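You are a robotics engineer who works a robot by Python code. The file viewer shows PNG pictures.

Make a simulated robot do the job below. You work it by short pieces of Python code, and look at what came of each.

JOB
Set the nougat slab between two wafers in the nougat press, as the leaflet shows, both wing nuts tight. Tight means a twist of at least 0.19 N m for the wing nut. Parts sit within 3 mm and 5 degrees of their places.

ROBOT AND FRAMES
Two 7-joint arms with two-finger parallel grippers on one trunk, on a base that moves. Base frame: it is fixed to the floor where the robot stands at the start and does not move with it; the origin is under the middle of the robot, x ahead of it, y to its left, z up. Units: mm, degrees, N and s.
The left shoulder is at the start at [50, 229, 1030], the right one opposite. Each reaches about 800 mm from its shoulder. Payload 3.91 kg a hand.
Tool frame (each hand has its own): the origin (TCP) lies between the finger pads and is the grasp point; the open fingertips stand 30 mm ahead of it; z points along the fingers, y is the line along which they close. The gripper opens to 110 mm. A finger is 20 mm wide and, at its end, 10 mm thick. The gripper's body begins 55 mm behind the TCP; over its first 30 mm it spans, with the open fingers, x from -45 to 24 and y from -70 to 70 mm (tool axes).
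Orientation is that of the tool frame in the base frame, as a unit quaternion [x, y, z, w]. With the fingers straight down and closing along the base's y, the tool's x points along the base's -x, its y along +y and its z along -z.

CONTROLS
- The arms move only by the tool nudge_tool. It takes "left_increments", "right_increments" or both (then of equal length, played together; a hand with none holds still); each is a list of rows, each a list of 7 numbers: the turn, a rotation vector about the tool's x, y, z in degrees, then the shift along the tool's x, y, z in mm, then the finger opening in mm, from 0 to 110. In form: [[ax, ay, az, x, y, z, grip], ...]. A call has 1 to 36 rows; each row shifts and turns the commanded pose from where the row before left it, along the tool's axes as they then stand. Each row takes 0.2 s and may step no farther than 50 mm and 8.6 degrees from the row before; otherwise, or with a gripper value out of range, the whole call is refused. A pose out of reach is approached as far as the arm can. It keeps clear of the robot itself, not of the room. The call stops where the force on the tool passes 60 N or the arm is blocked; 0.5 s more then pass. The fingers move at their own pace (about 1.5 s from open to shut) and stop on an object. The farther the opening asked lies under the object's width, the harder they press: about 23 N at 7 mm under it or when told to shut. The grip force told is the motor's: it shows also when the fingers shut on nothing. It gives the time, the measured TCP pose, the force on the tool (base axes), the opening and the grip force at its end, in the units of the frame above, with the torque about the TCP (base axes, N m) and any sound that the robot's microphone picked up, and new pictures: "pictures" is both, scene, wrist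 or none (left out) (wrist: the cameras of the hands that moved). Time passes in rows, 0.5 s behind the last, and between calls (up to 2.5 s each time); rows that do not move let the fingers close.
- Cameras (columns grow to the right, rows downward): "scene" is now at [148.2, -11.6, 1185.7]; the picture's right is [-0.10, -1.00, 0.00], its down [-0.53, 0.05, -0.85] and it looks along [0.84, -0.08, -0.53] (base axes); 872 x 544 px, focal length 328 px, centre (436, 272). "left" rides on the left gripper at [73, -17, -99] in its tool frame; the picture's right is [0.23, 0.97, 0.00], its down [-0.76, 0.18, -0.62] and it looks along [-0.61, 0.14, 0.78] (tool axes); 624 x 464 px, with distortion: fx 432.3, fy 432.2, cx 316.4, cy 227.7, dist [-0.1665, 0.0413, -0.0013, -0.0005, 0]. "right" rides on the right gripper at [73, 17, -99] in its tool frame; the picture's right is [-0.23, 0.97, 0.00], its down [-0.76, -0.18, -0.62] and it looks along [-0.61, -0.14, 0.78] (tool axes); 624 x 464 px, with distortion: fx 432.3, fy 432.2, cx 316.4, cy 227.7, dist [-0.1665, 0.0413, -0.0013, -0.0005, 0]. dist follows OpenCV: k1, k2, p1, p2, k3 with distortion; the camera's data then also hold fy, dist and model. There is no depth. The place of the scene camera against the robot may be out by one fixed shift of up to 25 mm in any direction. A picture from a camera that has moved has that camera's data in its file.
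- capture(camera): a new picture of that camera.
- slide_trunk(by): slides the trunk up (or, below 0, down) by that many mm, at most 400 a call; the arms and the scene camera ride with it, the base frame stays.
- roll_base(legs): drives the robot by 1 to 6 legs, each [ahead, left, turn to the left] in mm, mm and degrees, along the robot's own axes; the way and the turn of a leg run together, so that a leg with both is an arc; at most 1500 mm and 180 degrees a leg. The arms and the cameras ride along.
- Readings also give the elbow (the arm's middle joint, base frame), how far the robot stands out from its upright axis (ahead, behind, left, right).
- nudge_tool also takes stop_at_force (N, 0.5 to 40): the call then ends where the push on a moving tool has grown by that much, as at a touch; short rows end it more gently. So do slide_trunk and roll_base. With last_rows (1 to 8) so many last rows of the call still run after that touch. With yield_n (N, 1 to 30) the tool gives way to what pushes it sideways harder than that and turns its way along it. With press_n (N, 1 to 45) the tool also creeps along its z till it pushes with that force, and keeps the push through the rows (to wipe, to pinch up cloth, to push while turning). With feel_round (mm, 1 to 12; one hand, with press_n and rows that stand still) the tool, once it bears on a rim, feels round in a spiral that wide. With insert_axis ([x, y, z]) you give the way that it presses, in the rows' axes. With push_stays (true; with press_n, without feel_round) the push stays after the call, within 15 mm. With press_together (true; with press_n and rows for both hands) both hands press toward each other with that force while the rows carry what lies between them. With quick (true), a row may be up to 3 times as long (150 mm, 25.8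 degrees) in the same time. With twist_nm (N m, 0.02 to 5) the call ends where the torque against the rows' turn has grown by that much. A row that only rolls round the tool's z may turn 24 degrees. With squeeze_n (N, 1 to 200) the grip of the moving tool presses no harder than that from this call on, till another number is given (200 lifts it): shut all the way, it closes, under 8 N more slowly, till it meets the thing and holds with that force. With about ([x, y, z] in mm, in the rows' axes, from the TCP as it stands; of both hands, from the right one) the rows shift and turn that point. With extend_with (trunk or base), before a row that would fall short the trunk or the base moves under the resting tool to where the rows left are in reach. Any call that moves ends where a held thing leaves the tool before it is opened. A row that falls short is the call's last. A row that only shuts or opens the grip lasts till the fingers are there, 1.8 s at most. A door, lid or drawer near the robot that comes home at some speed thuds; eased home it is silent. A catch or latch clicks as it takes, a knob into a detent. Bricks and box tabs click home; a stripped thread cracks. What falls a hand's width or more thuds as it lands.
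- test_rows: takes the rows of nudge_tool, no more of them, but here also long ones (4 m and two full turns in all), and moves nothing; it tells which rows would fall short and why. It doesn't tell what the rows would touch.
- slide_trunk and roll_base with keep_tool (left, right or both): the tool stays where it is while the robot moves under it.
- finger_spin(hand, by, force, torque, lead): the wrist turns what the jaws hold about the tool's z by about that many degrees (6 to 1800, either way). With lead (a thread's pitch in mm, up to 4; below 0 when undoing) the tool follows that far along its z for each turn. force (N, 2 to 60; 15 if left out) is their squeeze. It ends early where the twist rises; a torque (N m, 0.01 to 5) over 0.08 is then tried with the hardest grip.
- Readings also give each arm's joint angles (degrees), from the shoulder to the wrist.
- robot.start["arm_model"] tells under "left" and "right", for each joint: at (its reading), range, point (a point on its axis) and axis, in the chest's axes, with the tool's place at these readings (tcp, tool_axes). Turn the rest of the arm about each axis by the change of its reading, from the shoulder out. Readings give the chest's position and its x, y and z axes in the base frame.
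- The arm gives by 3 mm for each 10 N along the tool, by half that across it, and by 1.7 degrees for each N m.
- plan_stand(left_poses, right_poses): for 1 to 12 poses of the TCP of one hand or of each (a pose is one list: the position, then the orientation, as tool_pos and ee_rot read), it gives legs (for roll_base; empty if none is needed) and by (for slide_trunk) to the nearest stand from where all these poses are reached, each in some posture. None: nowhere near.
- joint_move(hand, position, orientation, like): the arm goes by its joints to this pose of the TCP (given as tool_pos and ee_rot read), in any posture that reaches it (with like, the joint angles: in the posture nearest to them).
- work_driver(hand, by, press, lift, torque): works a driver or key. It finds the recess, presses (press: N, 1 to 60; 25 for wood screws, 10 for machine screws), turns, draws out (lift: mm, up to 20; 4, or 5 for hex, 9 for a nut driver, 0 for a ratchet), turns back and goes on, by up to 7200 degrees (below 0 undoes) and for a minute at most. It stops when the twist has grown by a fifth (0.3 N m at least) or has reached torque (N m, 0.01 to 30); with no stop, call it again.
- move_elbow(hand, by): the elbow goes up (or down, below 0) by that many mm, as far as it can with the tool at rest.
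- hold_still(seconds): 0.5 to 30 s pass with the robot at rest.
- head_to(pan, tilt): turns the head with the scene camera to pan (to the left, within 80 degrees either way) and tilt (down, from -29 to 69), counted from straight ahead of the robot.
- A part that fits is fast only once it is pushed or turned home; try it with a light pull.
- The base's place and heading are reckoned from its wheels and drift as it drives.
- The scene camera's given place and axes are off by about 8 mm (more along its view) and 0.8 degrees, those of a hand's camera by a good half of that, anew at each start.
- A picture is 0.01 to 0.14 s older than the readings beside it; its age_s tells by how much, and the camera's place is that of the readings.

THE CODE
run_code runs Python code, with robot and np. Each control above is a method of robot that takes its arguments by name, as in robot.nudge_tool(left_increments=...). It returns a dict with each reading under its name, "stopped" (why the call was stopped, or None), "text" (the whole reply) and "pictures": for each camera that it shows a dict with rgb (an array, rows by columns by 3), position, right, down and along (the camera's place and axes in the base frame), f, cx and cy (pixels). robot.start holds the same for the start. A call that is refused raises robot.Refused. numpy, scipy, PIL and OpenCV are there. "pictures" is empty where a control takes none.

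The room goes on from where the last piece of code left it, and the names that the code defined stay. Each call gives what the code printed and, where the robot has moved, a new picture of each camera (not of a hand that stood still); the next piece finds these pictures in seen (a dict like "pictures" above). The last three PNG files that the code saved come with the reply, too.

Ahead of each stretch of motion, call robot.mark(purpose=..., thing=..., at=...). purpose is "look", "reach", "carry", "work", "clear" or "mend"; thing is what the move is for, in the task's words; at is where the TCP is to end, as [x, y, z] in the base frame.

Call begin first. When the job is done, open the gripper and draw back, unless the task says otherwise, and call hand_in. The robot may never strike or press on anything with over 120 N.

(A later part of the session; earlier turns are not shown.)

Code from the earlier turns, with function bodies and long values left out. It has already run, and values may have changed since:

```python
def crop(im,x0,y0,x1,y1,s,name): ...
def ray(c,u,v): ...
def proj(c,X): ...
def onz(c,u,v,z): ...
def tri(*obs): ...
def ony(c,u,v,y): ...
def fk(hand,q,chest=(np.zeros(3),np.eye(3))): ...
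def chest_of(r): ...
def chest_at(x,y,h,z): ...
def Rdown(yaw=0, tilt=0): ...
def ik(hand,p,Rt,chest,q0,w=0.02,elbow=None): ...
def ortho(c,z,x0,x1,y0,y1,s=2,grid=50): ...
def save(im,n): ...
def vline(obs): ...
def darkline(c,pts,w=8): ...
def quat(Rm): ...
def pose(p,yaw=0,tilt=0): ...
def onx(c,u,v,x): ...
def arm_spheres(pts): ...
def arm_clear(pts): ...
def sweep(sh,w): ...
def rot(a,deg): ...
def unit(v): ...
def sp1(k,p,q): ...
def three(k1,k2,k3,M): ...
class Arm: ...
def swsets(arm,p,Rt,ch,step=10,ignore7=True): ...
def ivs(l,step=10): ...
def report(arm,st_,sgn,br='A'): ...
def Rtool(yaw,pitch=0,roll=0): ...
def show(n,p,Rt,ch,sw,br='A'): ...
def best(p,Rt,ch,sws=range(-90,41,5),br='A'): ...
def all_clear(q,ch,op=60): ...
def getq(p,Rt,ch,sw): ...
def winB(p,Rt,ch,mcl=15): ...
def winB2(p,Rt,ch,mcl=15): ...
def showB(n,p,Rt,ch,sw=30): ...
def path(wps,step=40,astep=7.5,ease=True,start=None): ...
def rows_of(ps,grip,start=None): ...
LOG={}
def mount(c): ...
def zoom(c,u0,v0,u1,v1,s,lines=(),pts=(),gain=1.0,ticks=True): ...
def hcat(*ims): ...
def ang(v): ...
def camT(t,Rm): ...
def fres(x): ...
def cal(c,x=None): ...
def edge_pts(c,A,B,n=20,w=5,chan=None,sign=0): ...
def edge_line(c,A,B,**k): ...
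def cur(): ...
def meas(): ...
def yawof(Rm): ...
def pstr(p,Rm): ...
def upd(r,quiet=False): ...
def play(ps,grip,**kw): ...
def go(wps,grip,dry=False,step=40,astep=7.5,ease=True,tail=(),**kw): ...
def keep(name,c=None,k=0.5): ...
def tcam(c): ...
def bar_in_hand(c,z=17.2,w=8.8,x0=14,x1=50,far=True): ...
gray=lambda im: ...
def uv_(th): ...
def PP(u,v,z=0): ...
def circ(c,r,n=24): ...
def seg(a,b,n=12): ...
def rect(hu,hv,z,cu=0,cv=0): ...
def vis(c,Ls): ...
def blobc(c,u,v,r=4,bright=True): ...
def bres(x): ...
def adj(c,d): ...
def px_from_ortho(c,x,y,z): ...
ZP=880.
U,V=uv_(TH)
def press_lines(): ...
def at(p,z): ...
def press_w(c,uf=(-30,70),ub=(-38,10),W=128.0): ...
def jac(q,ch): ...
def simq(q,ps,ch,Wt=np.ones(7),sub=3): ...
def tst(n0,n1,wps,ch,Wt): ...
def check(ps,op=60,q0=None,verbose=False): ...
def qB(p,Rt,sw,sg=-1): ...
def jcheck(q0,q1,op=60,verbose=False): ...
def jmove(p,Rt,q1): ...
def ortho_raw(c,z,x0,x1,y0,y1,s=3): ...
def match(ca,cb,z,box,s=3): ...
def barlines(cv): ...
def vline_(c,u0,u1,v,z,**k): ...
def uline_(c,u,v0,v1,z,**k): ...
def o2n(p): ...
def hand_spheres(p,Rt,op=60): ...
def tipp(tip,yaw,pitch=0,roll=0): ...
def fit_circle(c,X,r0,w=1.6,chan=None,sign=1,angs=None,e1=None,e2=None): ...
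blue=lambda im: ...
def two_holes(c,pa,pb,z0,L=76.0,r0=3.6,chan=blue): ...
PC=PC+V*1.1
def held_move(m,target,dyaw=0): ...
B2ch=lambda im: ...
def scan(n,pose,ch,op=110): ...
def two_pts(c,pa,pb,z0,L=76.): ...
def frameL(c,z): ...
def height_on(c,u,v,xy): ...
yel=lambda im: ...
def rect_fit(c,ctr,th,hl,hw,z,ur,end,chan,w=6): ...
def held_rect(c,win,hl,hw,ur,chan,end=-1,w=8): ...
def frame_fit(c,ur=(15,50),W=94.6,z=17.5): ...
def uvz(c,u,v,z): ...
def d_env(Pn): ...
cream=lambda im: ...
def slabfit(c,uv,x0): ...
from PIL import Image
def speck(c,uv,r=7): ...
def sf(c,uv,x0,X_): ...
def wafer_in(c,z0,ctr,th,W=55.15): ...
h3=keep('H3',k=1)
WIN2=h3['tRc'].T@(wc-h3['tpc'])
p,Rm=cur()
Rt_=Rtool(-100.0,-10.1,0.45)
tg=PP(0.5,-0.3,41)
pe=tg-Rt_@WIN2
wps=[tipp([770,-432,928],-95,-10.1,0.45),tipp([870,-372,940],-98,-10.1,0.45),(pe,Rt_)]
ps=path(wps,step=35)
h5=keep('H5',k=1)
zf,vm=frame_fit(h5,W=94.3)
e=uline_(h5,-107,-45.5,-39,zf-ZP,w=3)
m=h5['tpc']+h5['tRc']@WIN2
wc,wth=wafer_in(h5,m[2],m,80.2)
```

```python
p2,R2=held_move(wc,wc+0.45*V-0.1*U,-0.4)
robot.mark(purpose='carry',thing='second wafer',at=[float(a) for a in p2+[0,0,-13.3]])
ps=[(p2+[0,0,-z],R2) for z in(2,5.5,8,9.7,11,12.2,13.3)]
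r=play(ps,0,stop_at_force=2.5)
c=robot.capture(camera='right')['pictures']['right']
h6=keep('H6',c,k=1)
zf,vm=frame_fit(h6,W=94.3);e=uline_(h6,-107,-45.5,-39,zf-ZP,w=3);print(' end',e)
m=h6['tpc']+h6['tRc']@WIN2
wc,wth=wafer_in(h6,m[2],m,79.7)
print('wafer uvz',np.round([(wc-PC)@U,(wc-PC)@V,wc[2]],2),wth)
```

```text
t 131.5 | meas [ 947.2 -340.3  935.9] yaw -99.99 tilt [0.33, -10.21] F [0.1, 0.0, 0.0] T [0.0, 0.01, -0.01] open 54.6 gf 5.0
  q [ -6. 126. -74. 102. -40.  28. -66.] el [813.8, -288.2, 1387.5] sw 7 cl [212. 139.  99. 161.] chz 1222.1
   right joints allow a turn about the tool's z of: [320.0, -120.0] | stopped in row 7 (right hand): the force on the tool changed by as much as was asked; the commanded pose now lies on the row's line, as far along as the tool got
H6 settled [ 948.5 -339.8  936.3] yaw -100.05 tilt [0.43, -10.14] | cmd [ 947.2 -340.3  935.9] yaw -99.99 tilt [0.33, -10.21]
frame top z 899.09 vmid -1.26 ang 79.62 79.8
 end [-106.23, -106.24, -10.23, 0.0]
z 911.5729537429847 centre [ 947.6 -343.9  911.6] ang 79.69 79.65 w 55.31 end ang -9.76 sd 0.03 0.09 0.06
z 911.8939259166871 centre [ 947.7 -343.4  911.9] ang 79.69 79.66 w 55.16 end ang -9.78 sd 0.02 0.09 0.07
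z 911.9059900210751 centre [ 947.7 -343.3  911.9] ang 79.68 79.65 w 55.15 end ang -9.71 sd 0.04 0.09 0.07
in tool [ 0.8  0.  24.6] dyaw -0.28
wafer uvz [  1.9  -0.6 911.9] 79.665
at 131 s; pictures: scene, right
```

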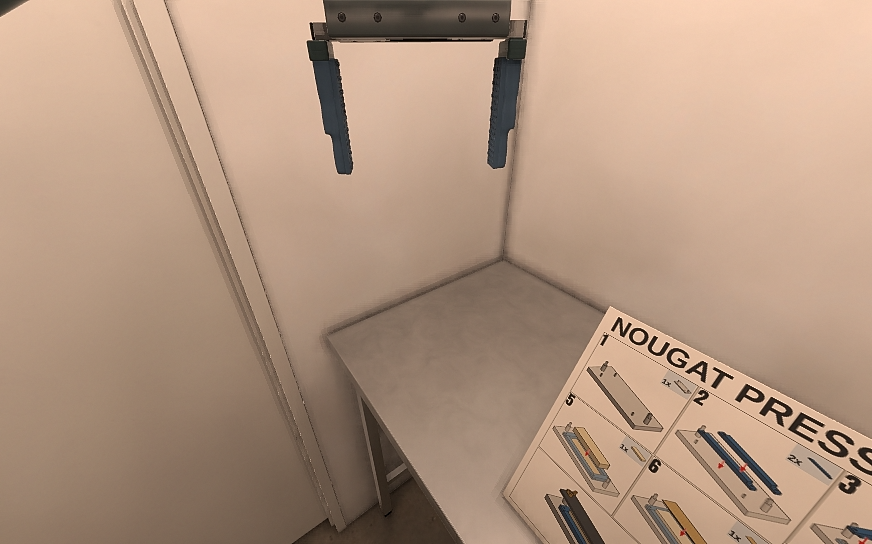

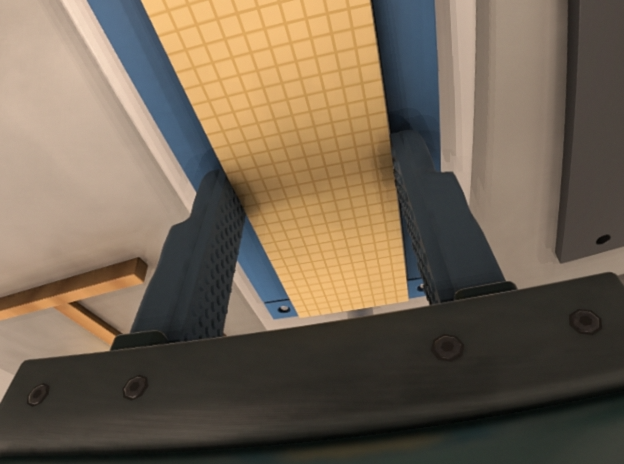

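```python
print(list(LOG.keys()))
PLc=np.array([1087,-365,868.])
vis=[]
for n,d in LOG.items():
    g=cal(d)
    P_=np.array([[1082,-496,868],[1090,-235,868],[1127,-572,860],[1137,-365,860],[1137,-365,960]])
    Rc=np.stack([g['right'],g['down'],g['along']],1);Q=(P_-g['position'])@Rc
    uv=proj(g,P_);ok=(Q[:,2]>0)&(np.hypot(Q[:,0],Q[:,1])/Q[:,2]<1.1)&(uv[:,0]>3)&(uv[:,0]<620)&(uv[:,1]>3)&(uv[:,1]<355-uv[:,0]*0.14)
    if ok.any(): print(n,ok.astype(int),np.round(g['position']),np.round(uv[ok]).tolist())
```

```text
['A1', 'A2', 'A3', 'A4', 'A5', 'A6', 'A7', 'A8', 'A9', 'B1', 'B2', 'B3', 'B4', 'B5', 'B6', 'C1', 'C2', 'C3', 'C4', 'D1', 'D2', 'D3', 'D4', 'D5', 'D6', 'D7', 'D8', 'E1', 'E2', 'E3', 'E4', 'E5', 'E6', 'E7', 'E8', 'E9', 'E10', 'F1', 'F2', 'F3', 'F4', 'F5', 'F6', 'F7', 'G1', 'G2', 'G3', 'G4', 'G5', 'G6', 'G7', 'G8', 'G9', 'G10', 'G11', 'H0', 'H1', 'H2', 'H3', 'H4', 'H5', 'H6']
B1 [0 1 0 0 0] [ 870. -313. 1302.] [[141.0, 80.0]]
B2 [0 1 0 1 0] [ 954. -426. 1080.] [[248.0, 293.0], [83.0, 168.0]]
B3 [0 0 0 1 0] [ 954. -417. 1040.] [[38.0, 195.0]]
B4 [0 0 0 1 0] [ 953. -422. 1034.] [[38.0, 208.0]]
B5 [0 0 0 1 0] [ 953. -422. 1018.] [[27.0, 229.0]]
B6 [0 1 0 1 0] [ 950. -421. 1087.] [[245.0, 285.0], [80.0, 163.0]]
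C1 [0 1 0 0 0] [ 901.  -14. 1065.] [[54.0, 296.0]]
D8 [1 0 0 0 0] [ 944. -375. 1115.] [[600.0, 112.0]]
E3 [0 1 0 0 0] [ 929. -332. 1046.] [[110.0, 193.0]]
E4 [0 1 0 0 0] [ 932. -332. 1020.] [[97.0, 222.0]]
E5 [0 1 0 0 0] [ 927. -333. 1020.] [[95.0, 228.0]]
E6 [0 1 0 0 0] [ 930. -334. 1019.] [[99.0, 230.0]]
E7 [0 1 0 0 0] [ 928. -334. 1019.] [[97.0, 230.0]]
E8 [0 1 0 0 0] [ 928. -334. 1019.] [[97.0, 228.0]]
E9 [0 1 0 0 0] [ 928. -333. 1019.] [[95.0, 232.0]]
E10 [0 1 0 0 0] [ 927. -360. 1083.] [[152.0, 186.0]]
F4 [1 0 0 0 0] [ 983. -251. 1020.] [[608.0, 235.0]]
F5 [1 0 0 0 0] [ 984. -251. 1019.] [[610.0, 236.0]]
F6 [1 0 0 0 0] [ 984. -249. 1018.] [[611.0, 238.0]]
F7 [1 0 1 0 0] [ 987. -256. 1110.] [[534.0, 164.0], [579.0, 209.0]]
G1 [1 1 1 1 0] [ 876.  -69. 1091.] [[14.0, 310.0], [224.0, 242.0], [10.0, 336.0], [142.0, 301.0]]
G2 [0 1 0 0 0] [919. -75. 992.] [[182.0, 328.0]]
G3 [0 1 0 0 0] [924. -76. 990.] [[176.0, 326.0]]
G4 [0 1 0 0 0] [ 923.  -77. 1006.] [[184.0, 304.0]]
G5 [1 0 0 0 0] [ 981. -255. 1041.] [[596.0, 209.0]]
G6 [1 0 0 0 0] [ 985. -250. 1034.] [[598.0, 221.0]]
G7 [1 0 0 0 0] [ 983. -249. 1023.] [[605.0, 236.0]]
G8 [1 0 0 0 0] [ 981. -251. 1024.] [[608.0, 232.0]]
G9 [1 0 0 0 0] [ 983. -254. 1015.] [[616.0, 236.0]]
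G10 [1 0 0 0 0] [ 983. -253. 1014.] [[613.0, 234.0]]
G11 [1 0 0 0 0] [ 985. -251. 1015.] [[611.0, 233.0]]
H0 [1 0 0 0 0] [ 980. -251. 1043.] [[595.0, 201.0]]
H5 [1 0 0 0 0] [ 983. -251. 1034.] [[598.0, 221.0]]
H6 [1 0 0 0 0] [ 984. -251. 1022.] [[608.0, 234.0]]
at 131 s; pictures: none, as the robot has not moved
```

```python
f7=cal(LOG['F7']);b2=cal(LOG['B2']);b6=cal(LOG['B6']);g1=cal(LOG['G1']);e10=cal(LOG['E10']);b1=cal(LOG['B1'])
Image.fromarray(zoom(f7,300,0,624,300,4,gain=1.3)).save('a.png')
Image.fromarray(np.hstack([zoom(b2,0,0,400,360,2.4,gain=1.3),zoom(b1,0,0,400,360,2.4,gain=1.3)])).save('b.png')
Image.fromarray(zoom(g1,0,120,400,360,4,gain=1.3)).save('c.png')
```

```text
at 131 s; pictures: a.png, b.png, c.png
```

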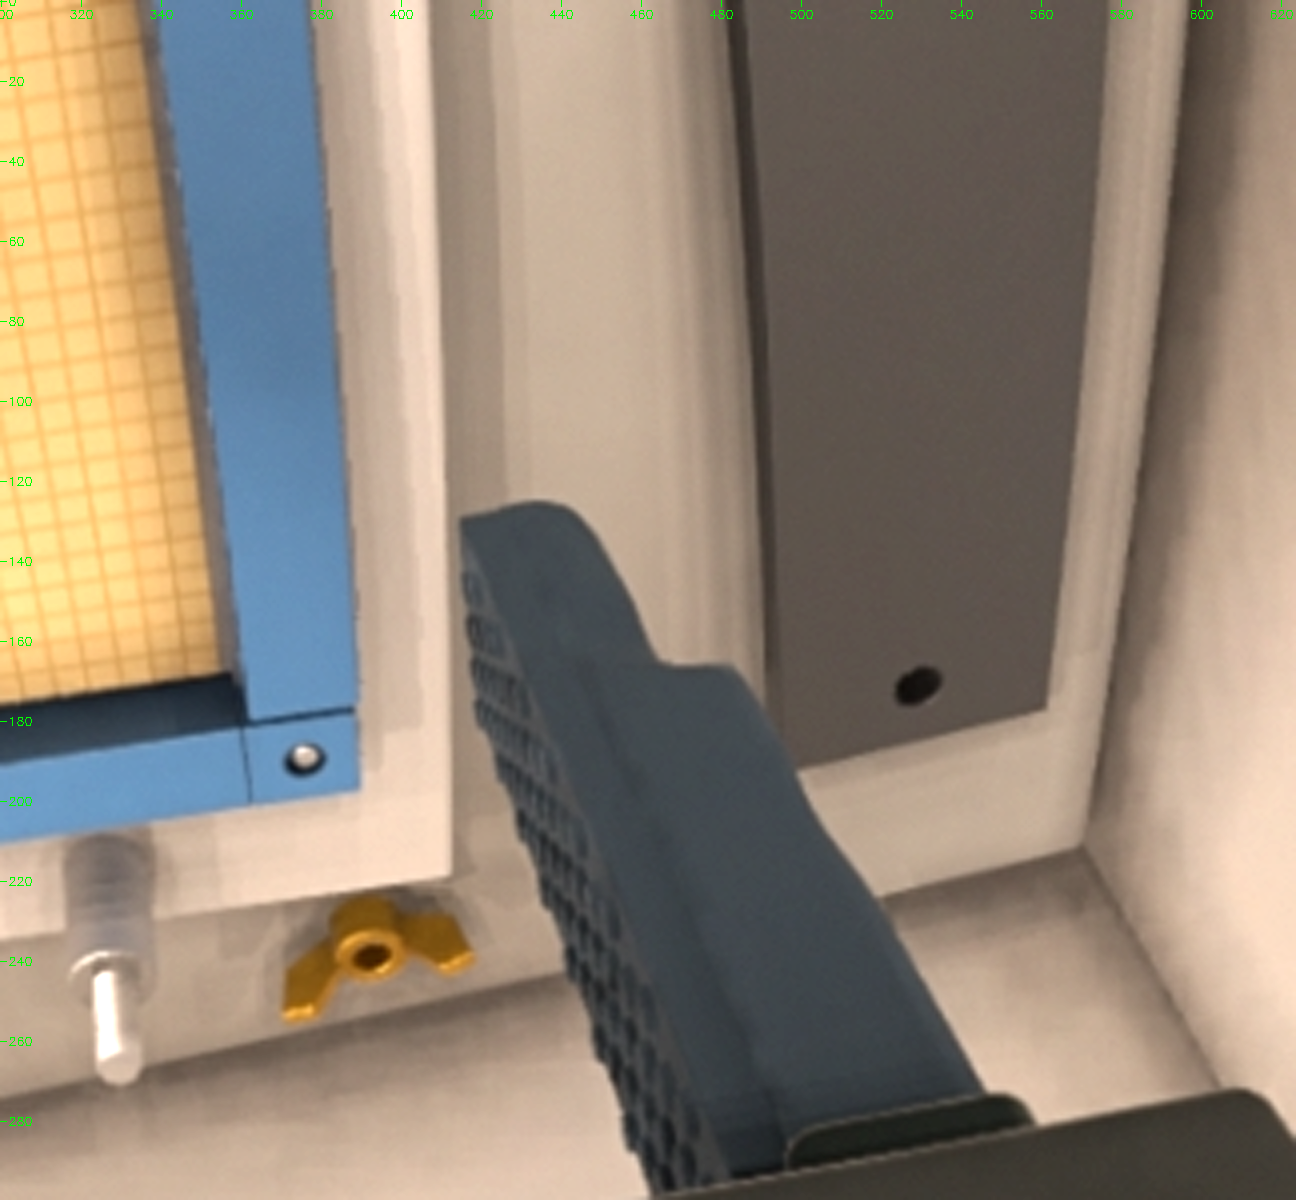

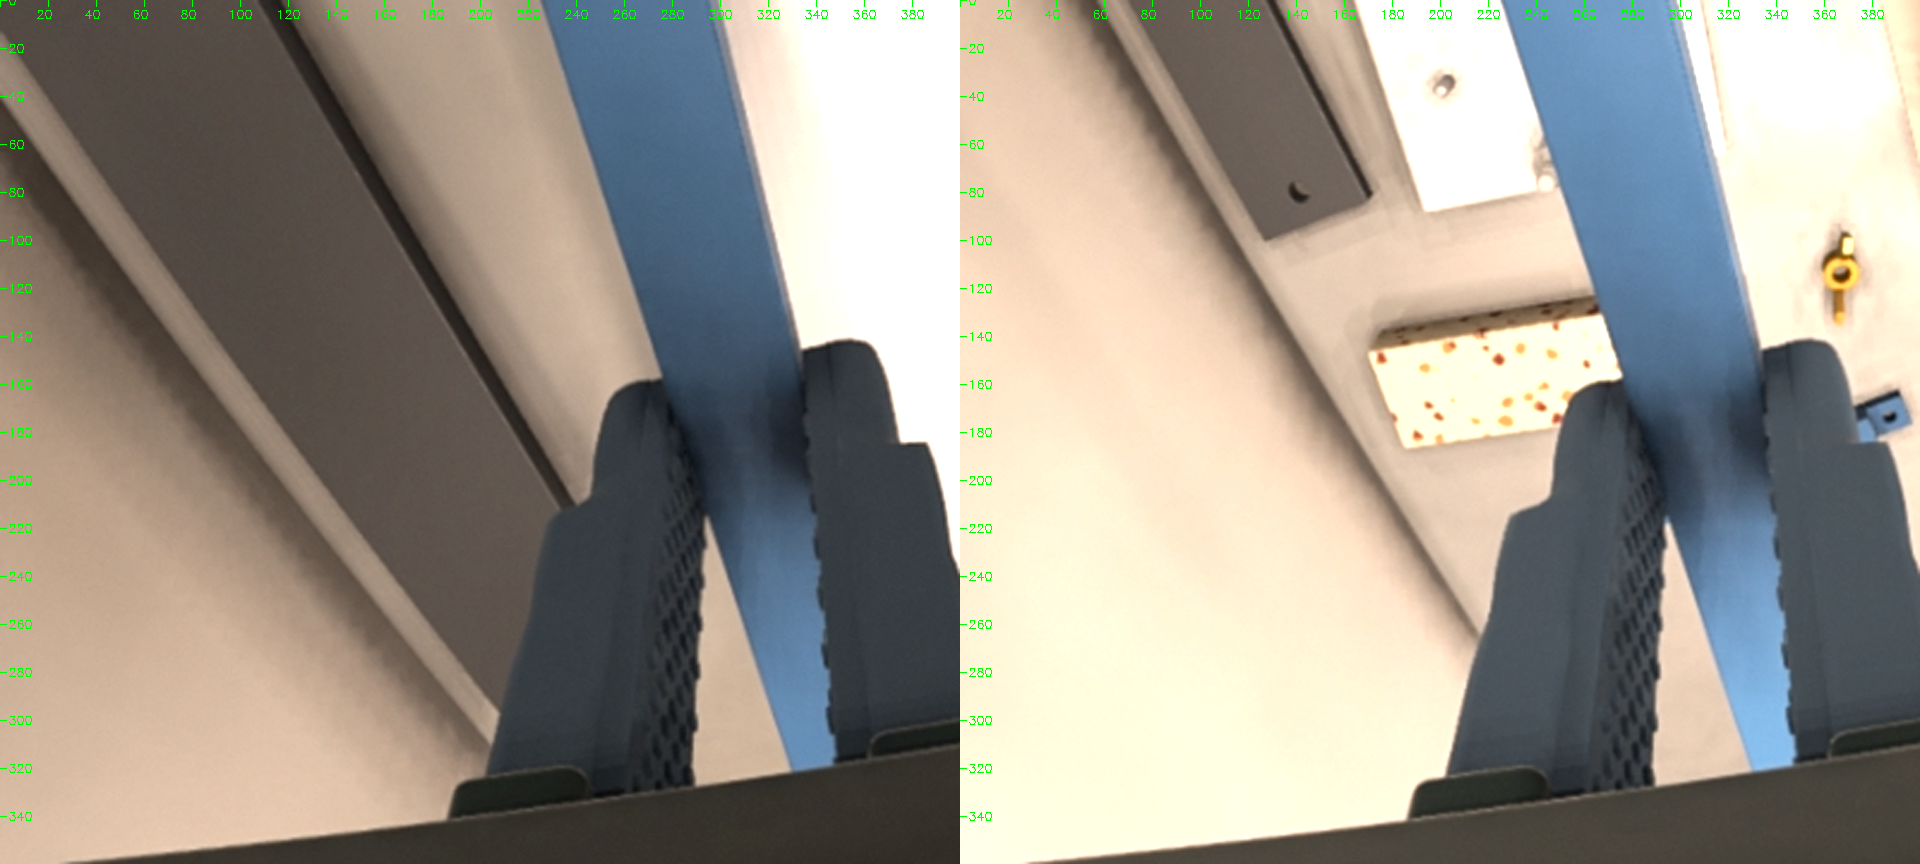

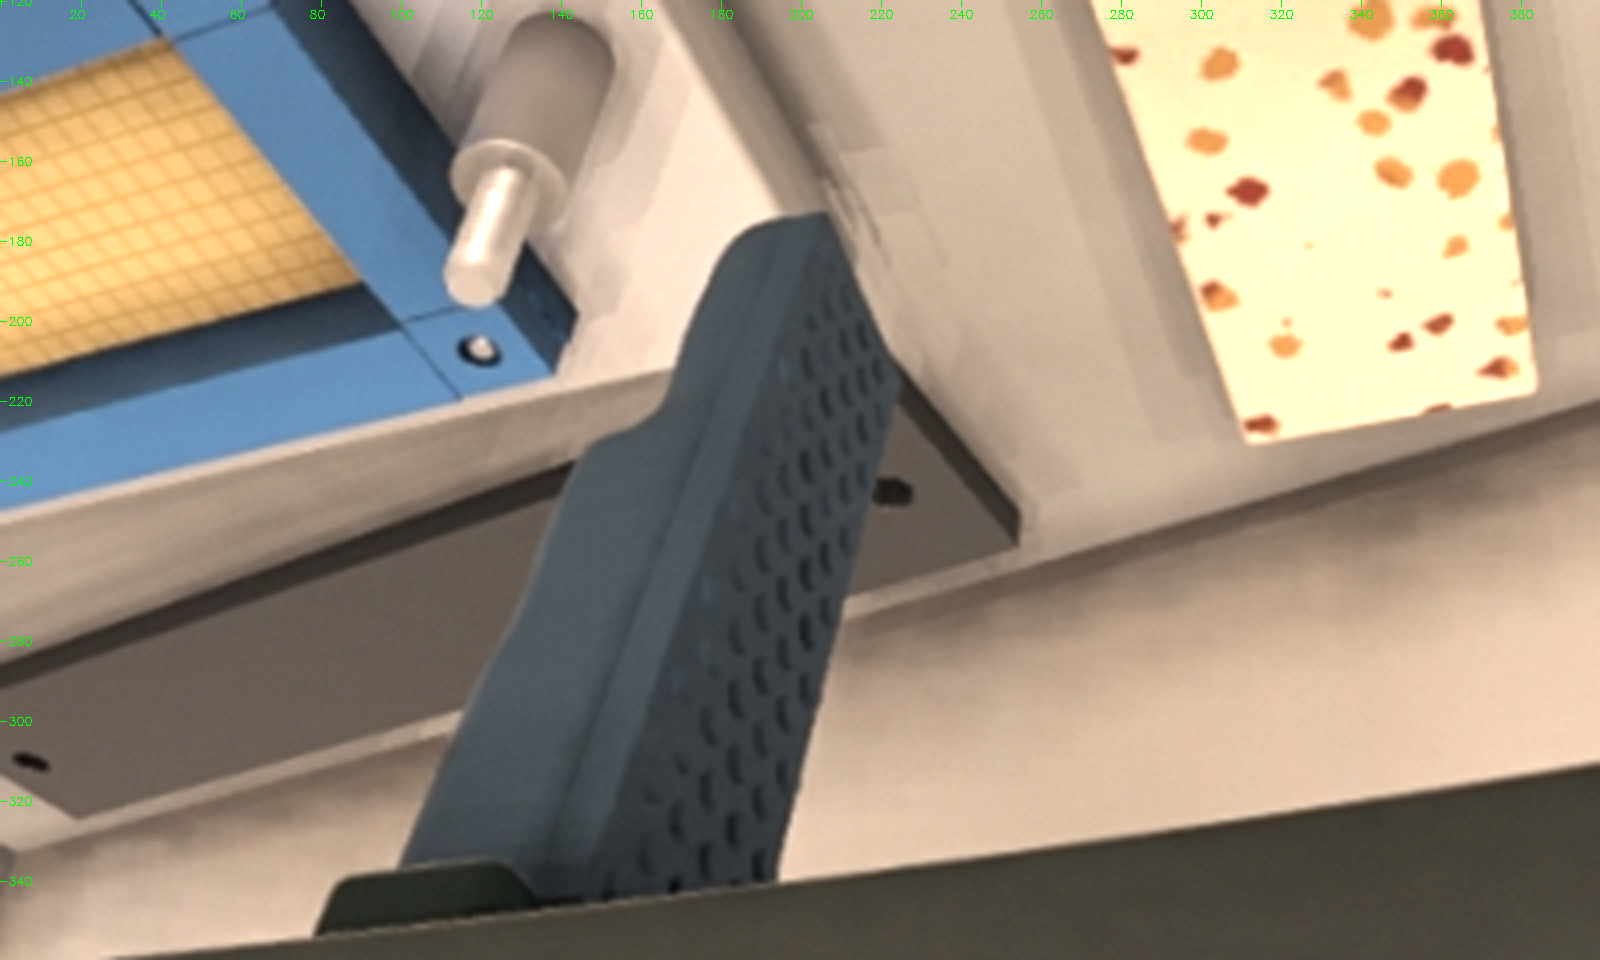

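```python
def dk(c,u,v,r=5): return blobc(c,u,v,r,False)
h0=cal(LOG['H0']);h5=cal(LOG['H5']);h6=cal(LOG['H6'])
obs=[(f7,dk(f7,529,171,8)),(g1,dk(g1,7,310,5)),(h0,dk(h0,591,207,9)),(h6,dk(h6,602,239,9)),(h5,dk(h5,593,225,9))]
print([o[1] for o in obs])
for c,uv in obs: print('far hole',[np.round(onz(c,*uv,z),1).tolist() for z in(868,870)])
obs2=[(g1,(222.7,242.6)),(b1,(141,80)),(e10,dk(e10,152,186,10)),(cal(LOG['E9']),dk(cal(LOG['E9']),95,232,12)),(cal(LOG['E3']),dk(cal(LOG['E3']),110,193,12))]
print([o[1] for o in obs2])
for c,uv in obs2: print('near hole',[np.round(onz(c,*uv,z),1).tolist() for z in(868,870)])
for z in(868,870):
    print(z,'far back',np.round(onz(f7,561.3,177,z),1),np.round(onz(g1,19.4,324.5,z),1),'near back',np.round(onz(g1,254.5,255.7,z),1),np.round(onz(b1,127.5,100,z),1),'near front',np.round(onz(b1,170,82.5,z),1))
print('near back bottom',np.round(onz(g1,254.5,248.5,860),1))
print('table corner',np.round(onz(f7,570.3,211.3,860),1),np.round(onz(g1,3.5,332.5,860),1))
print('table edge',np.round(onz(f7,596,0,860),1),np.round(onz(g1,254,261,860),1),np.round(onz(g1,399,219.5,860),1),np.round(onz(b2,0,40,860),1),np.round(onz(b2,204,311,860),1))
```

```text
[(np.float64(528.68), np.float64(171.11)), (np.float64(7.24), np.float64(309.97)), (np.float64(590.56), np.float64(207.14)), (np.float64(602.39), np.float64(239.16)), (np.float64(592.85), np.float64(225.37))]
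far hole [[1077.7, -501.4, 868.0], [1076.9, -499.4, 870.0]]
far hole [[1079.3, -503.6, 868.0], [1077.5, -499.7, 870.0]]
far hole [[1079.3, -500.8, 868.0], [1078.1, -498.0, 870.0]]
far hole [[1078.5, -499.4, 868.0], [1077.3, -496.2, 870.0]]
far hole [[1079.1, -499.6, 868.0], [1077.9, -496.6, 870.0]]
[(222.7, 242.6), (141, 80), (np.float64(151.1), np.float64(188.86)), (np.float64(95.69), np.float64(232.88)), (np.float64(109.87), np.float64(195.19))]
near hole [[1089.6, -236.3, 868.0], [1087.6, -234.8, 870.0]]
near hole [[1089.7, -235.1, 868.0], [1088.7, -235.4, 870.0]]
near hole [[1092.4, -233.4, 868.0], [1090.8, -234.6, 870.0]]
near hole [[1090.0, -234.2, 868.0], [1087.9, -235.5, 870.0]]
near hole [[1091.4, -233.7, 868.0], [1089.6, -234.8, 870.0]]
868 far back [1104.2 -517.3  868. ] [1105.7 -518.6  868. ] near back [1115.7 -222.1  868. ] [1115.9 -221.9  868. ] near front [1062.2 -220.7  868. ]
870 far back [1103.3 -515.2  870. ] [1103.7 -514.6  870. ] near back [1113.5 -220.8  870. ] [1114.8 -222.3  870. ] near front [1061.4 -221.1  870. ]
near back bottom [1115.8 -222.7  860. ]
table corner [1119.1 -572.1  860. ] [1118.5 -572.9  860. ]
table edge [1126.  -384.6  860. ] [1130.5 -231.8  860. ] [1136.2 -102.4  860. ] [1128.1 -448.1  860. ] [1137.8 -223.3  860. ]
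at 131 s; pictures: none, as the robot has not moved
```

```python
for n in['F7','H0','H5','H6']:
    g=cal(LOG[n])
    try:
        print(n,'base back',vline_(g,-10,50,65,2,w=10,chan=gray),'front',vline_(g,-10,40,-65,2,w=10,chan=gray))
    except Exception as e: print(e)
for z in(880,882): print(z,'base corners',uvz(f7,412,218.5,z),uvz(f7,246,241.5,z),uvz(f7,407,0,z),uvz(h0,273,300,z))
for c,p0 in[(f7,(1077.7,-501.4)),(h0,(1079.3,-500.8)),(h6,(1078.5,-499.4)),(cal(LOG['E9']),(1090,-234.2)),(cal(LOG['E3']),(1091.4,-233.7))]:
    print(fit_circle(c,at(p0,868.3),4.6,chan=gray))
WALLX=1130
p,Rm=cur()
hov=tipp([1048,-348,935],-92.4,-10,0)
ps=path([(p+[0,0,18],Rm),tipp([1000,-346,938],-96,-10),hov]);qs=check(ps,88,verbose=True)
for roll in(-2,2):
    Rt=Rtool(-92.4,-10,roll);print(roll,np.round(Rt,3).tolist())
```

```text
F7 base back [62.65, 62.84, 79.62, 0.03] front [-66.46, -66.32, 79.64, 0.07]
H0 base back [64.08, 64.3, 79.59, 0.03] front [-65.22, -64.8, 79.32, 0.06]
H5 base back [63.87, 64.17, 79.51, 0.02] front [-64.98, -64.76, 79.55, 0.06]
H6 base back [63.01, 63.26, 79.56, 0.03] front [-66.34, -66.19, 79.62, 0.03]
880 base corners [-151.98, 62.22] [-151.9, -70.1] [12.91, 63.42] [-151.51, -66.26]
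882 base corners [-149.84, 61.88] [-149.75, -69.3] [13.62, 63.07] [-148.45, -65.27]
(array([1077.8, -501.1,  868.3]), 4.56, 0.07)
(array([1079.4, -500.4,  868.3]), 4.5, 0.15)
(array([1078.5, -498.8,  868.3]), 4.52, 0.15)
(array([1089.8, -234.4,  868.3]), 4.73, 0.07)
(array([1091.2, -233.8,  868.3]), 4.78, 0.08)
[ 948. -340.  949.] [ -4. 128. -74. 102. -40.  30. -67.] 9 [194. 117. 130.] [213. 128. 104.]
[ 964. -340.  963.] [ -3. 128. -73. 100. -39.  34. -69.] 11 [195. 102. 145.] [210. 114. 117.]
[ 992. -341.  967.] [ -2. 126. -71.  93. -40.  38. -72.] 13 [198.  75. 170.] [205.  88. 128.]
[1020. -341.  967.] [ -3. 122. -68.  86. -40.  42. -75.] 16 [200.  46. 195.] [201.  61. 119.]
[1040. -342.  966.] [ -3. 119. -66.  81. -41.  45. -77.] 18 [201.  27. 213.] [199.  42. 112.]
[1048. -343.  965.] [ -4. 118. -64.  78. -41.  46. -78.] 19 [201.  18. 221.] [198.  34. 108.]
rows 6 hand [194.  18. 130.] arm [198.  34. 104.] margins [ 62.  19.  73.  42. 123.  69.  94.] end q [ -4. 118. -64.  78. -41.  46. -78.] sw 19 maxstep 7.0
-2 [[0.041, 0.999, 0.028], [0.984, -0.036, -0.175], [-0.174, 0.034, -0.984]]
2 [[0.041, 0.998, -0.042], [0.984, -0.048, -0.172], [-0.174, -0.034, -0.984]]
at 131 s; pictures: none, as the robot has not moved
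```

```python
p,Rm=cur()
up=p+[0,0,26]
robot.mark(purpose='clear',thing='second wafer',at=[float(a) for a in up])
ps=[(p,Rm),(p,Rm),(p+[0,0,1],Rm),(p+[0,0,6],Rm),(p+[0,0,16],Rm),(up,Rm)]
r=play(ps,[59,64,68,74,80,86],squeeze_n=200)
```

```text
t 133.5 | meas [ 946.8 -341.5  962.8] yaw -99.99 tilt [0.34, -10.05] F [0.5, -0.4, -0.1] T [-0.01, 0.04, 0.0] open 85.6 gf 0.0
  q [ -3. 130. -75. 103. -39.  31. -68.] el [793.9, -288.2, 1403.2] sw 8 cl [211. 130. 107. 186.] chz 1222.1
   right joints allow a turn about the tool's z of: [320.0, -120.0]
at 134 s; pictures: scene, right
```

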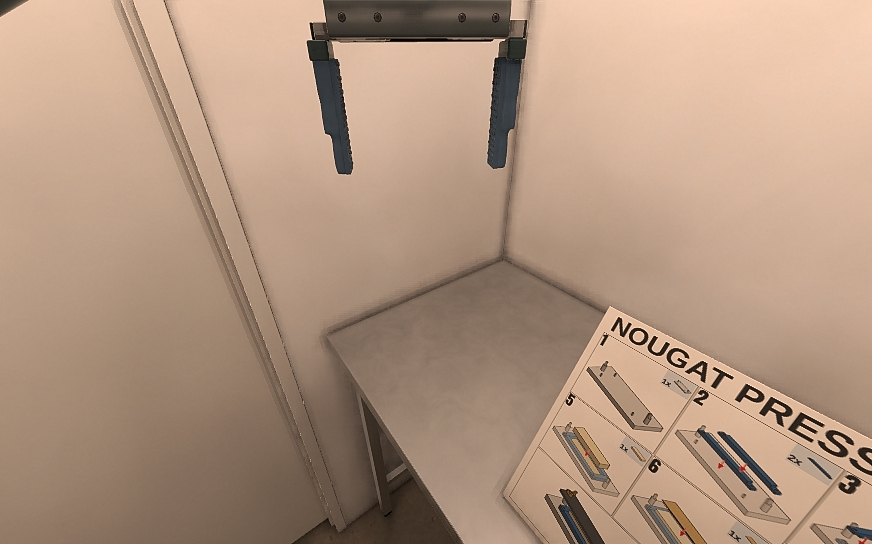

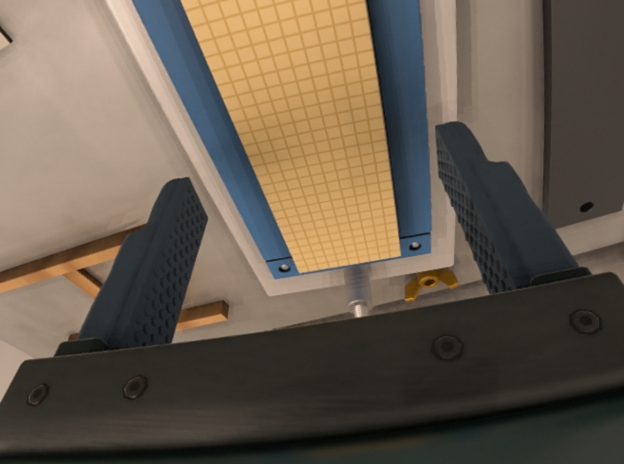

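```python
h7=keep('H7',k=1)
zf,vm=frame_fit(h7,W=94.3);e=uline_(h7,-107,-45.5,-34,zf-ZP,w=3);print(' end',e)
wc,wth=wafer_in(h7,911,wc,79.7)
print('wafer uvz',np.round([(wc-PC)@U,(wc-PC)@V,wc[2]],2),wth)
hov=tipp([1046,-350,930],-92.4,-10,-1)
robot.mark(purpose='reach',thing='press plate',at=[1067,-362,893])
r=go([tipp([1000,-347,937],-96,-10),hov],88,step=35)
```

```text
H7 settled [ 948.2 -341.2  961.6] yaw -100.06 tilt [0.26, -10.14] | cmd [ 948.5 -339.8  962.3] yaw -100.05 tilt [0.43, -10.14]
frame top z 898.03 vmid -0.67 ang 79.77 79.74
 end [-105.88, -105.89, -10.24, 0.0]
z 911 centre [ 948.5 -342.7  911. ] ang 79.7 79.69 w 55.11 end ang -10.43 sd 0.02 0.02 0.06
z 910.9024185159203 centre [ 948.5 -342.8  910.9] ang 79.69 79.68 w 55.15 end ang -10.39 sd 0.02 0.02 0.06
z 910.898531002855 centre [ 948.5 -342.9  910.9] ang 79.7 79.71 w 55.15 end ang -10.41 sd 0.02 0.02 0.07
in tool [ 7.4  0.8 50.2] dyaw -0.24
wafer uvz [  2.5   0.  910.9] 79.705
rows 5 hand [194.  21. 143.] arm [198.  40. 108.] margins [ 63.  18.  73.  44. 122.  71.  95.] end q [ -3. 118. -65.  79. -42.  44. -77.] sw 18 maxstep 7.0
t 135.0 | meas [1045.8 -344.8  958.6] yaw -92.83 tilt [-0.81, -9.64] F [-1.2, -0.2, 1.0] T [0.02, 0.01, 0.0] open 87.9 gf 0.0
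  q [ -2. 118. -66.  79. -42.  45. -77.] el [823.8, -304.9, 1352.9] sw 19 cl [195.  39. 108. 193.] chz 1222.1
   right joints allow a turn about the tool's z of: [300.0, -100.0]
at 135 s; pictures: scene, right
```

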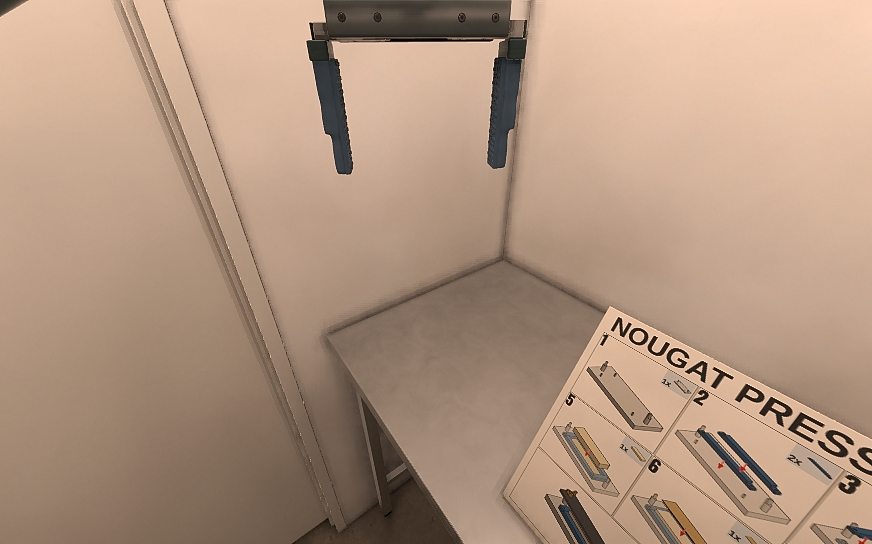

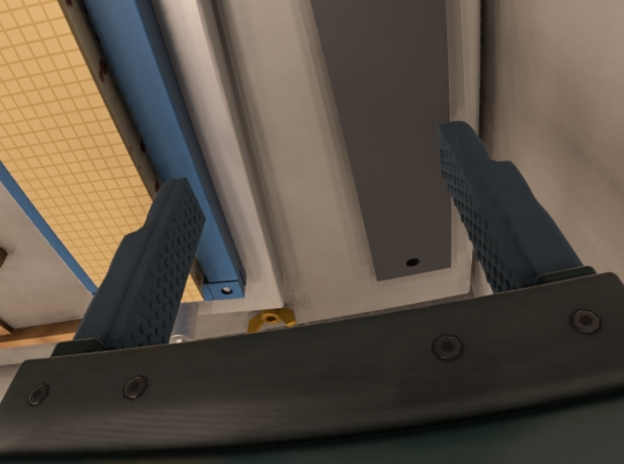

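```python
p1=keep('P1',k=1)
def pl_fit(c,ctr,th,z,ur=(-100,30),hw=27,w=6):
    u,v=uv_(th);P_=lambda a,b:at(ctr+a*u+b*v,z)
    e=[edge_line(c,P_(ur[0],s*hw),P_(ur[1],s*hw),chan=gray,w=w,n=24) for s in(-1,1)]
    for x in e: print(np.round(x[0],1),np.round(x[1],1),x[2],x[3])
    return e
print(uv_(87.6))
e=pl_fit(p1,np.array([1084,-368,868.3]),87.6,868.3,ur=(10,50))
hole,rr,_=fit_circle(p1,onz(p1,412.5,262,868.3),4.6,chan=gray);print(hole,rr)
print('corners',np.round(onz(p1,377.5,280.5,868.3),1),np.round(onz(p1,450.5,266,868.3),1))
print('table edge',np.round(onz(p1,481,0,860),1),np.round(onz(p1,479,120,860),1),np.round(onz(p1,470,292,860),1))
Image.fromarray(zoom(p1,330,0,624,320,4,gain=1.6)).save('a.png')
Image.fromarray(zoom(p1,150,200,330,350,6,gain=1.3)).save('b.png')
```

```text
P1 settled [1047.  -344.8  958.9] yaw -92.87 tilt [-0.71, -9.64] | cmd [1045.7 -344.8  959.5] yaw -92.40 tilt [-1.0, -10.0]
(array([0., 1., 0.]), array([ 1., -0.,  0.]))
[1057.6 -356.9  868.3] [1059.2 -316.9  868.3] 87.67 0.04
[1111.2 -359.1  868.3] [1113.  -319.2  868.3] 87.33 0.03
[1078.6 -498.3  868.3] 4.48
corners [1051.8 -511.7  868.3] [1104.6 -512.9  868.3]
table edge [1130.4 -334.8  860. ] [1127.6 -398.9  860. ] [1121.  -567.8  860. ]
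at 135 s; pictures: a.png, b.png
```

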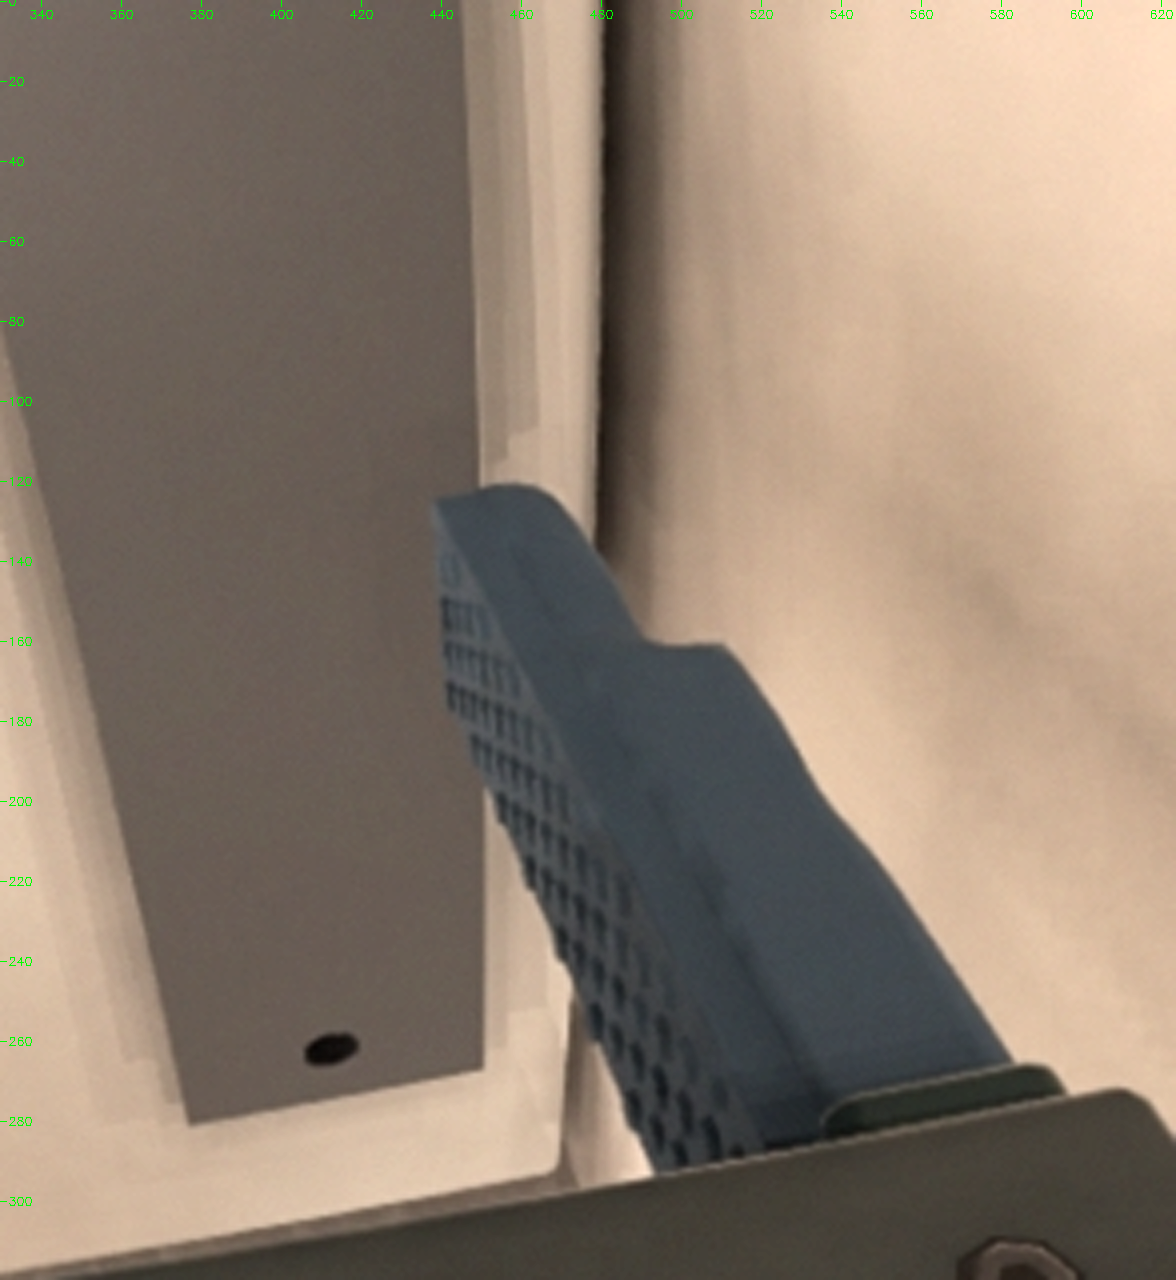

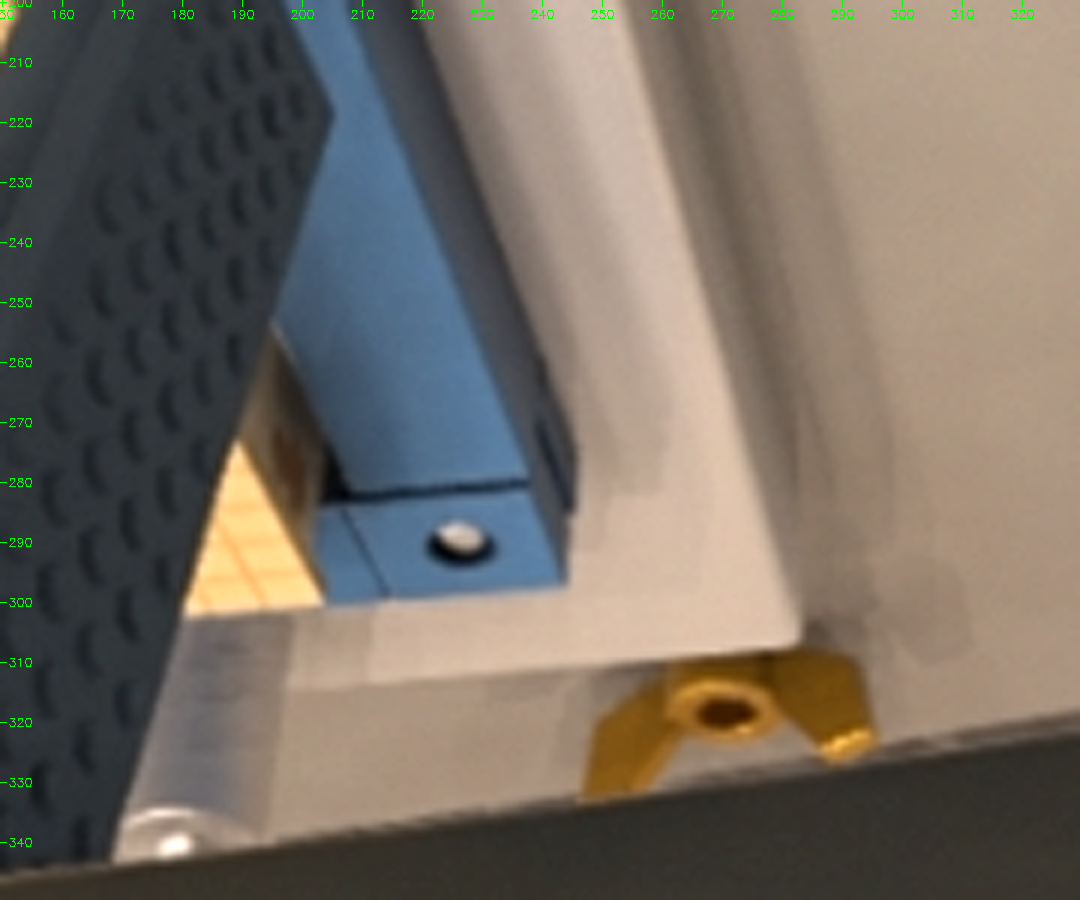

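```python
def vert(x,y,z0=800,z1=1000): return np.array([[x,y,z] for z in np.linspace(z0,z1,20)])
tc=onz(p1,470,292,860);print(tc)
a=zoom(p1,450,250,500,310,14,gain=1.6)
b=zoom(p1,450,250,500,310,14,gain=1.6,lines=[vert(tc[0]+g,tc[1]-g) for g in(0,5,10)])
Image.fromarray(np.hstack([a,b])).save('a.png')
tc7=onz(f7,570.3,211.3,860)
a=zoom(f7,555,195,620,285,10,gain=1.4)
b=zoom(f7,555,195,620,285,10,gain=1.4,lines=[vert(tc7[0]+g,tc7[1]-g) for g in(0,5,10)])
Image.fromarray(np.hstack([a,b])).save('b.png')
```

```text
[1121.  -567.8  860. ]
at 135 s; pictures: a.png, b.png
```

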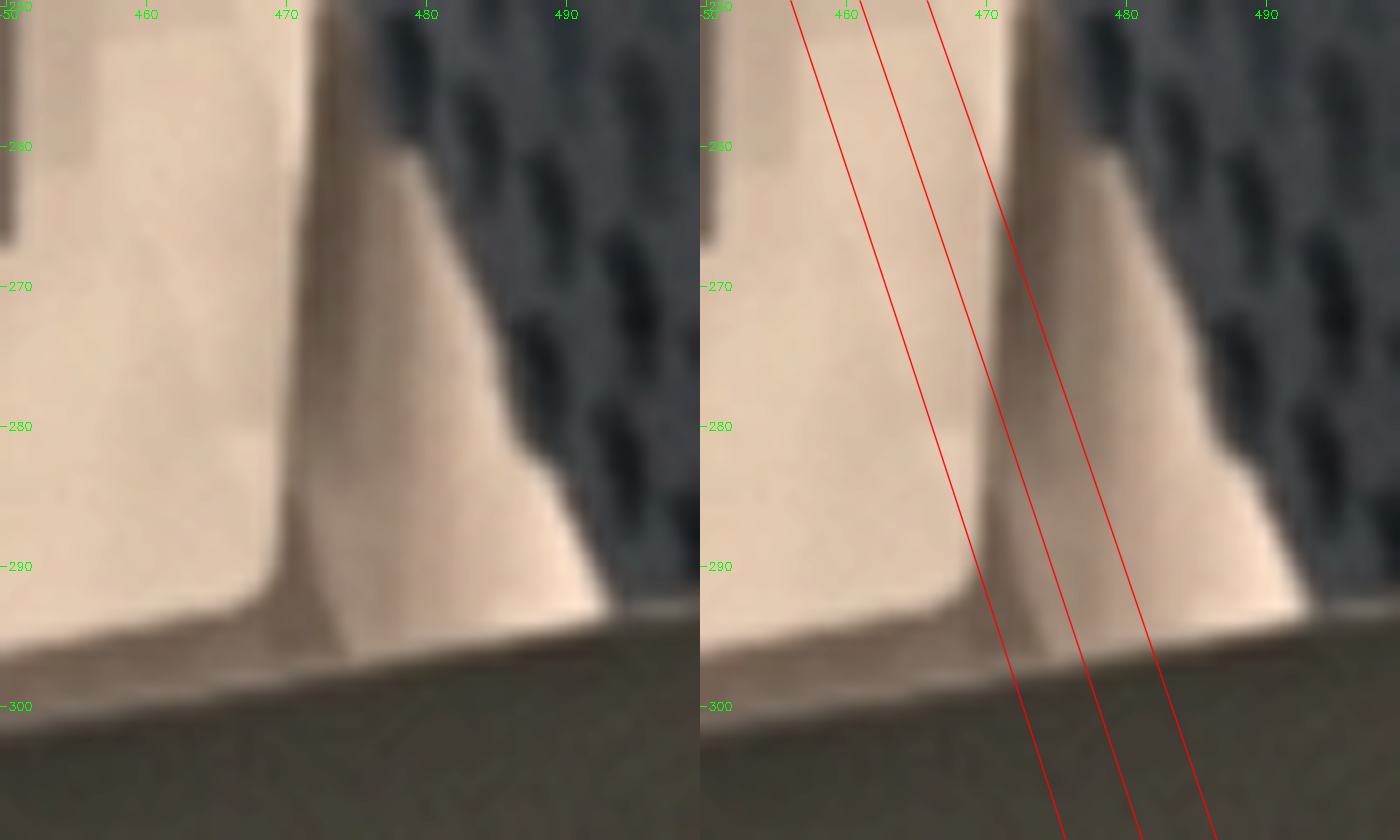

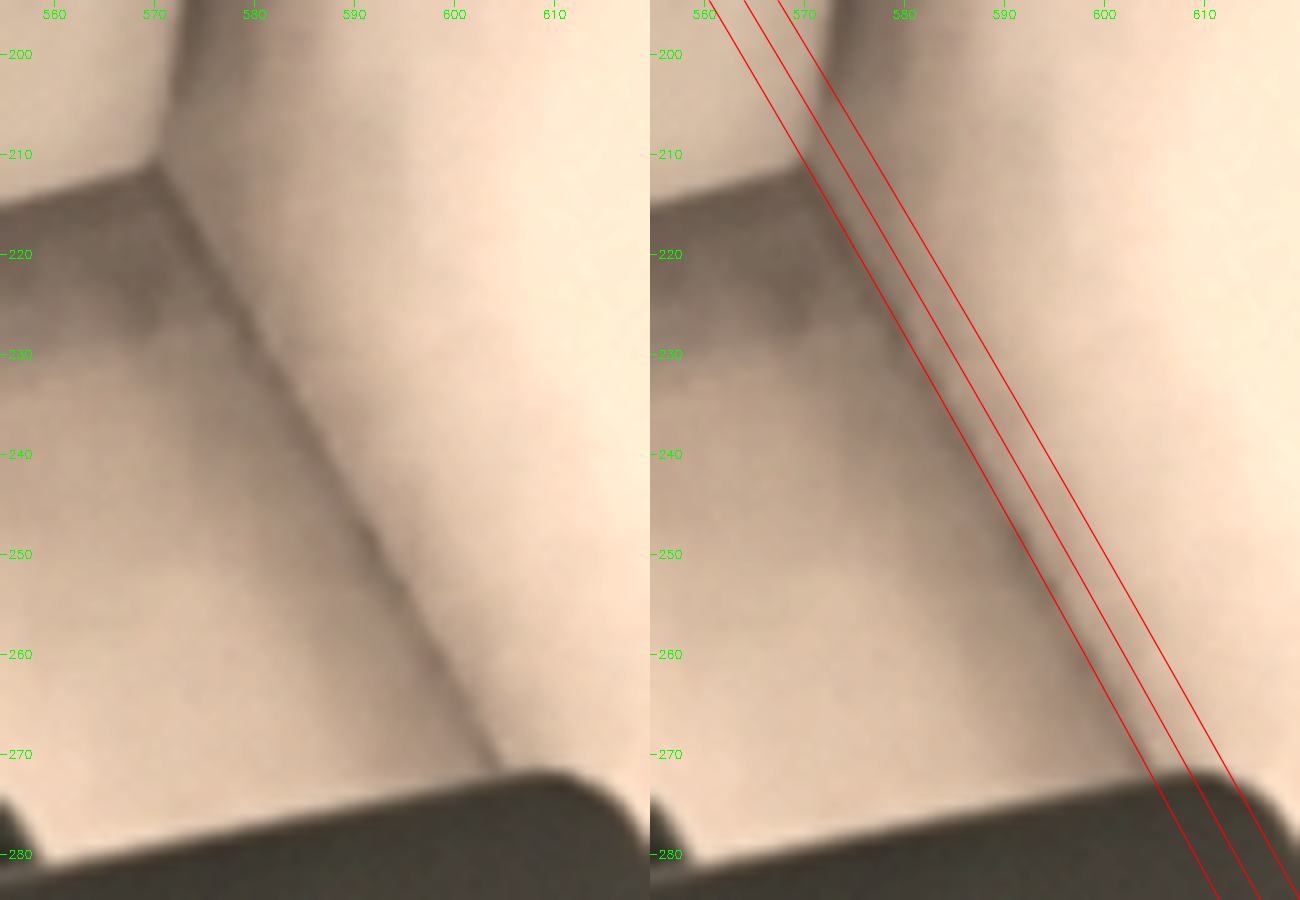

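```python
WALLX=1134;WALLY=-572
Rg=Rtool(-92.45,-10,-1.5)
pre=tipp([1067.5,-365.5,889],-92.45,-10,-1.5)
robot.mark(purpose='reach',thing='press plate',at=[1069.5,-361.5,893])
r=go([tipp([1060,-360,910],-92.45,-10,-1.3),pre],87,step=18)
```

```text
rows 5 hand [181.   4. 224.] arm [186.  24.  80.] margins [ 61.  31.  82.  67. 120.  70.  93.] end q [ -5. 109. -63.  69. -44.  45. -79.] sw 21 maxstep 3.0
t 136.4 | meas [1064.5 -361.2  918.7] yaw -92.50 tilt [-1.6, -10.1] F [0.6, 0.1, -0.5] T [-0.02, 0.0, 0.02] open 87.9 gf 0.0
  q [ -4. 109. -64.  70. -44.  44. -79.] el [836.1, -310.1, 1310.1] sw 20 cl [185.  26.  82. 158.] chz 1222.1
   right joints allow a turn about the tool's z of: [300.0, -100.0]
at 136 s; pictures: scene, right
```

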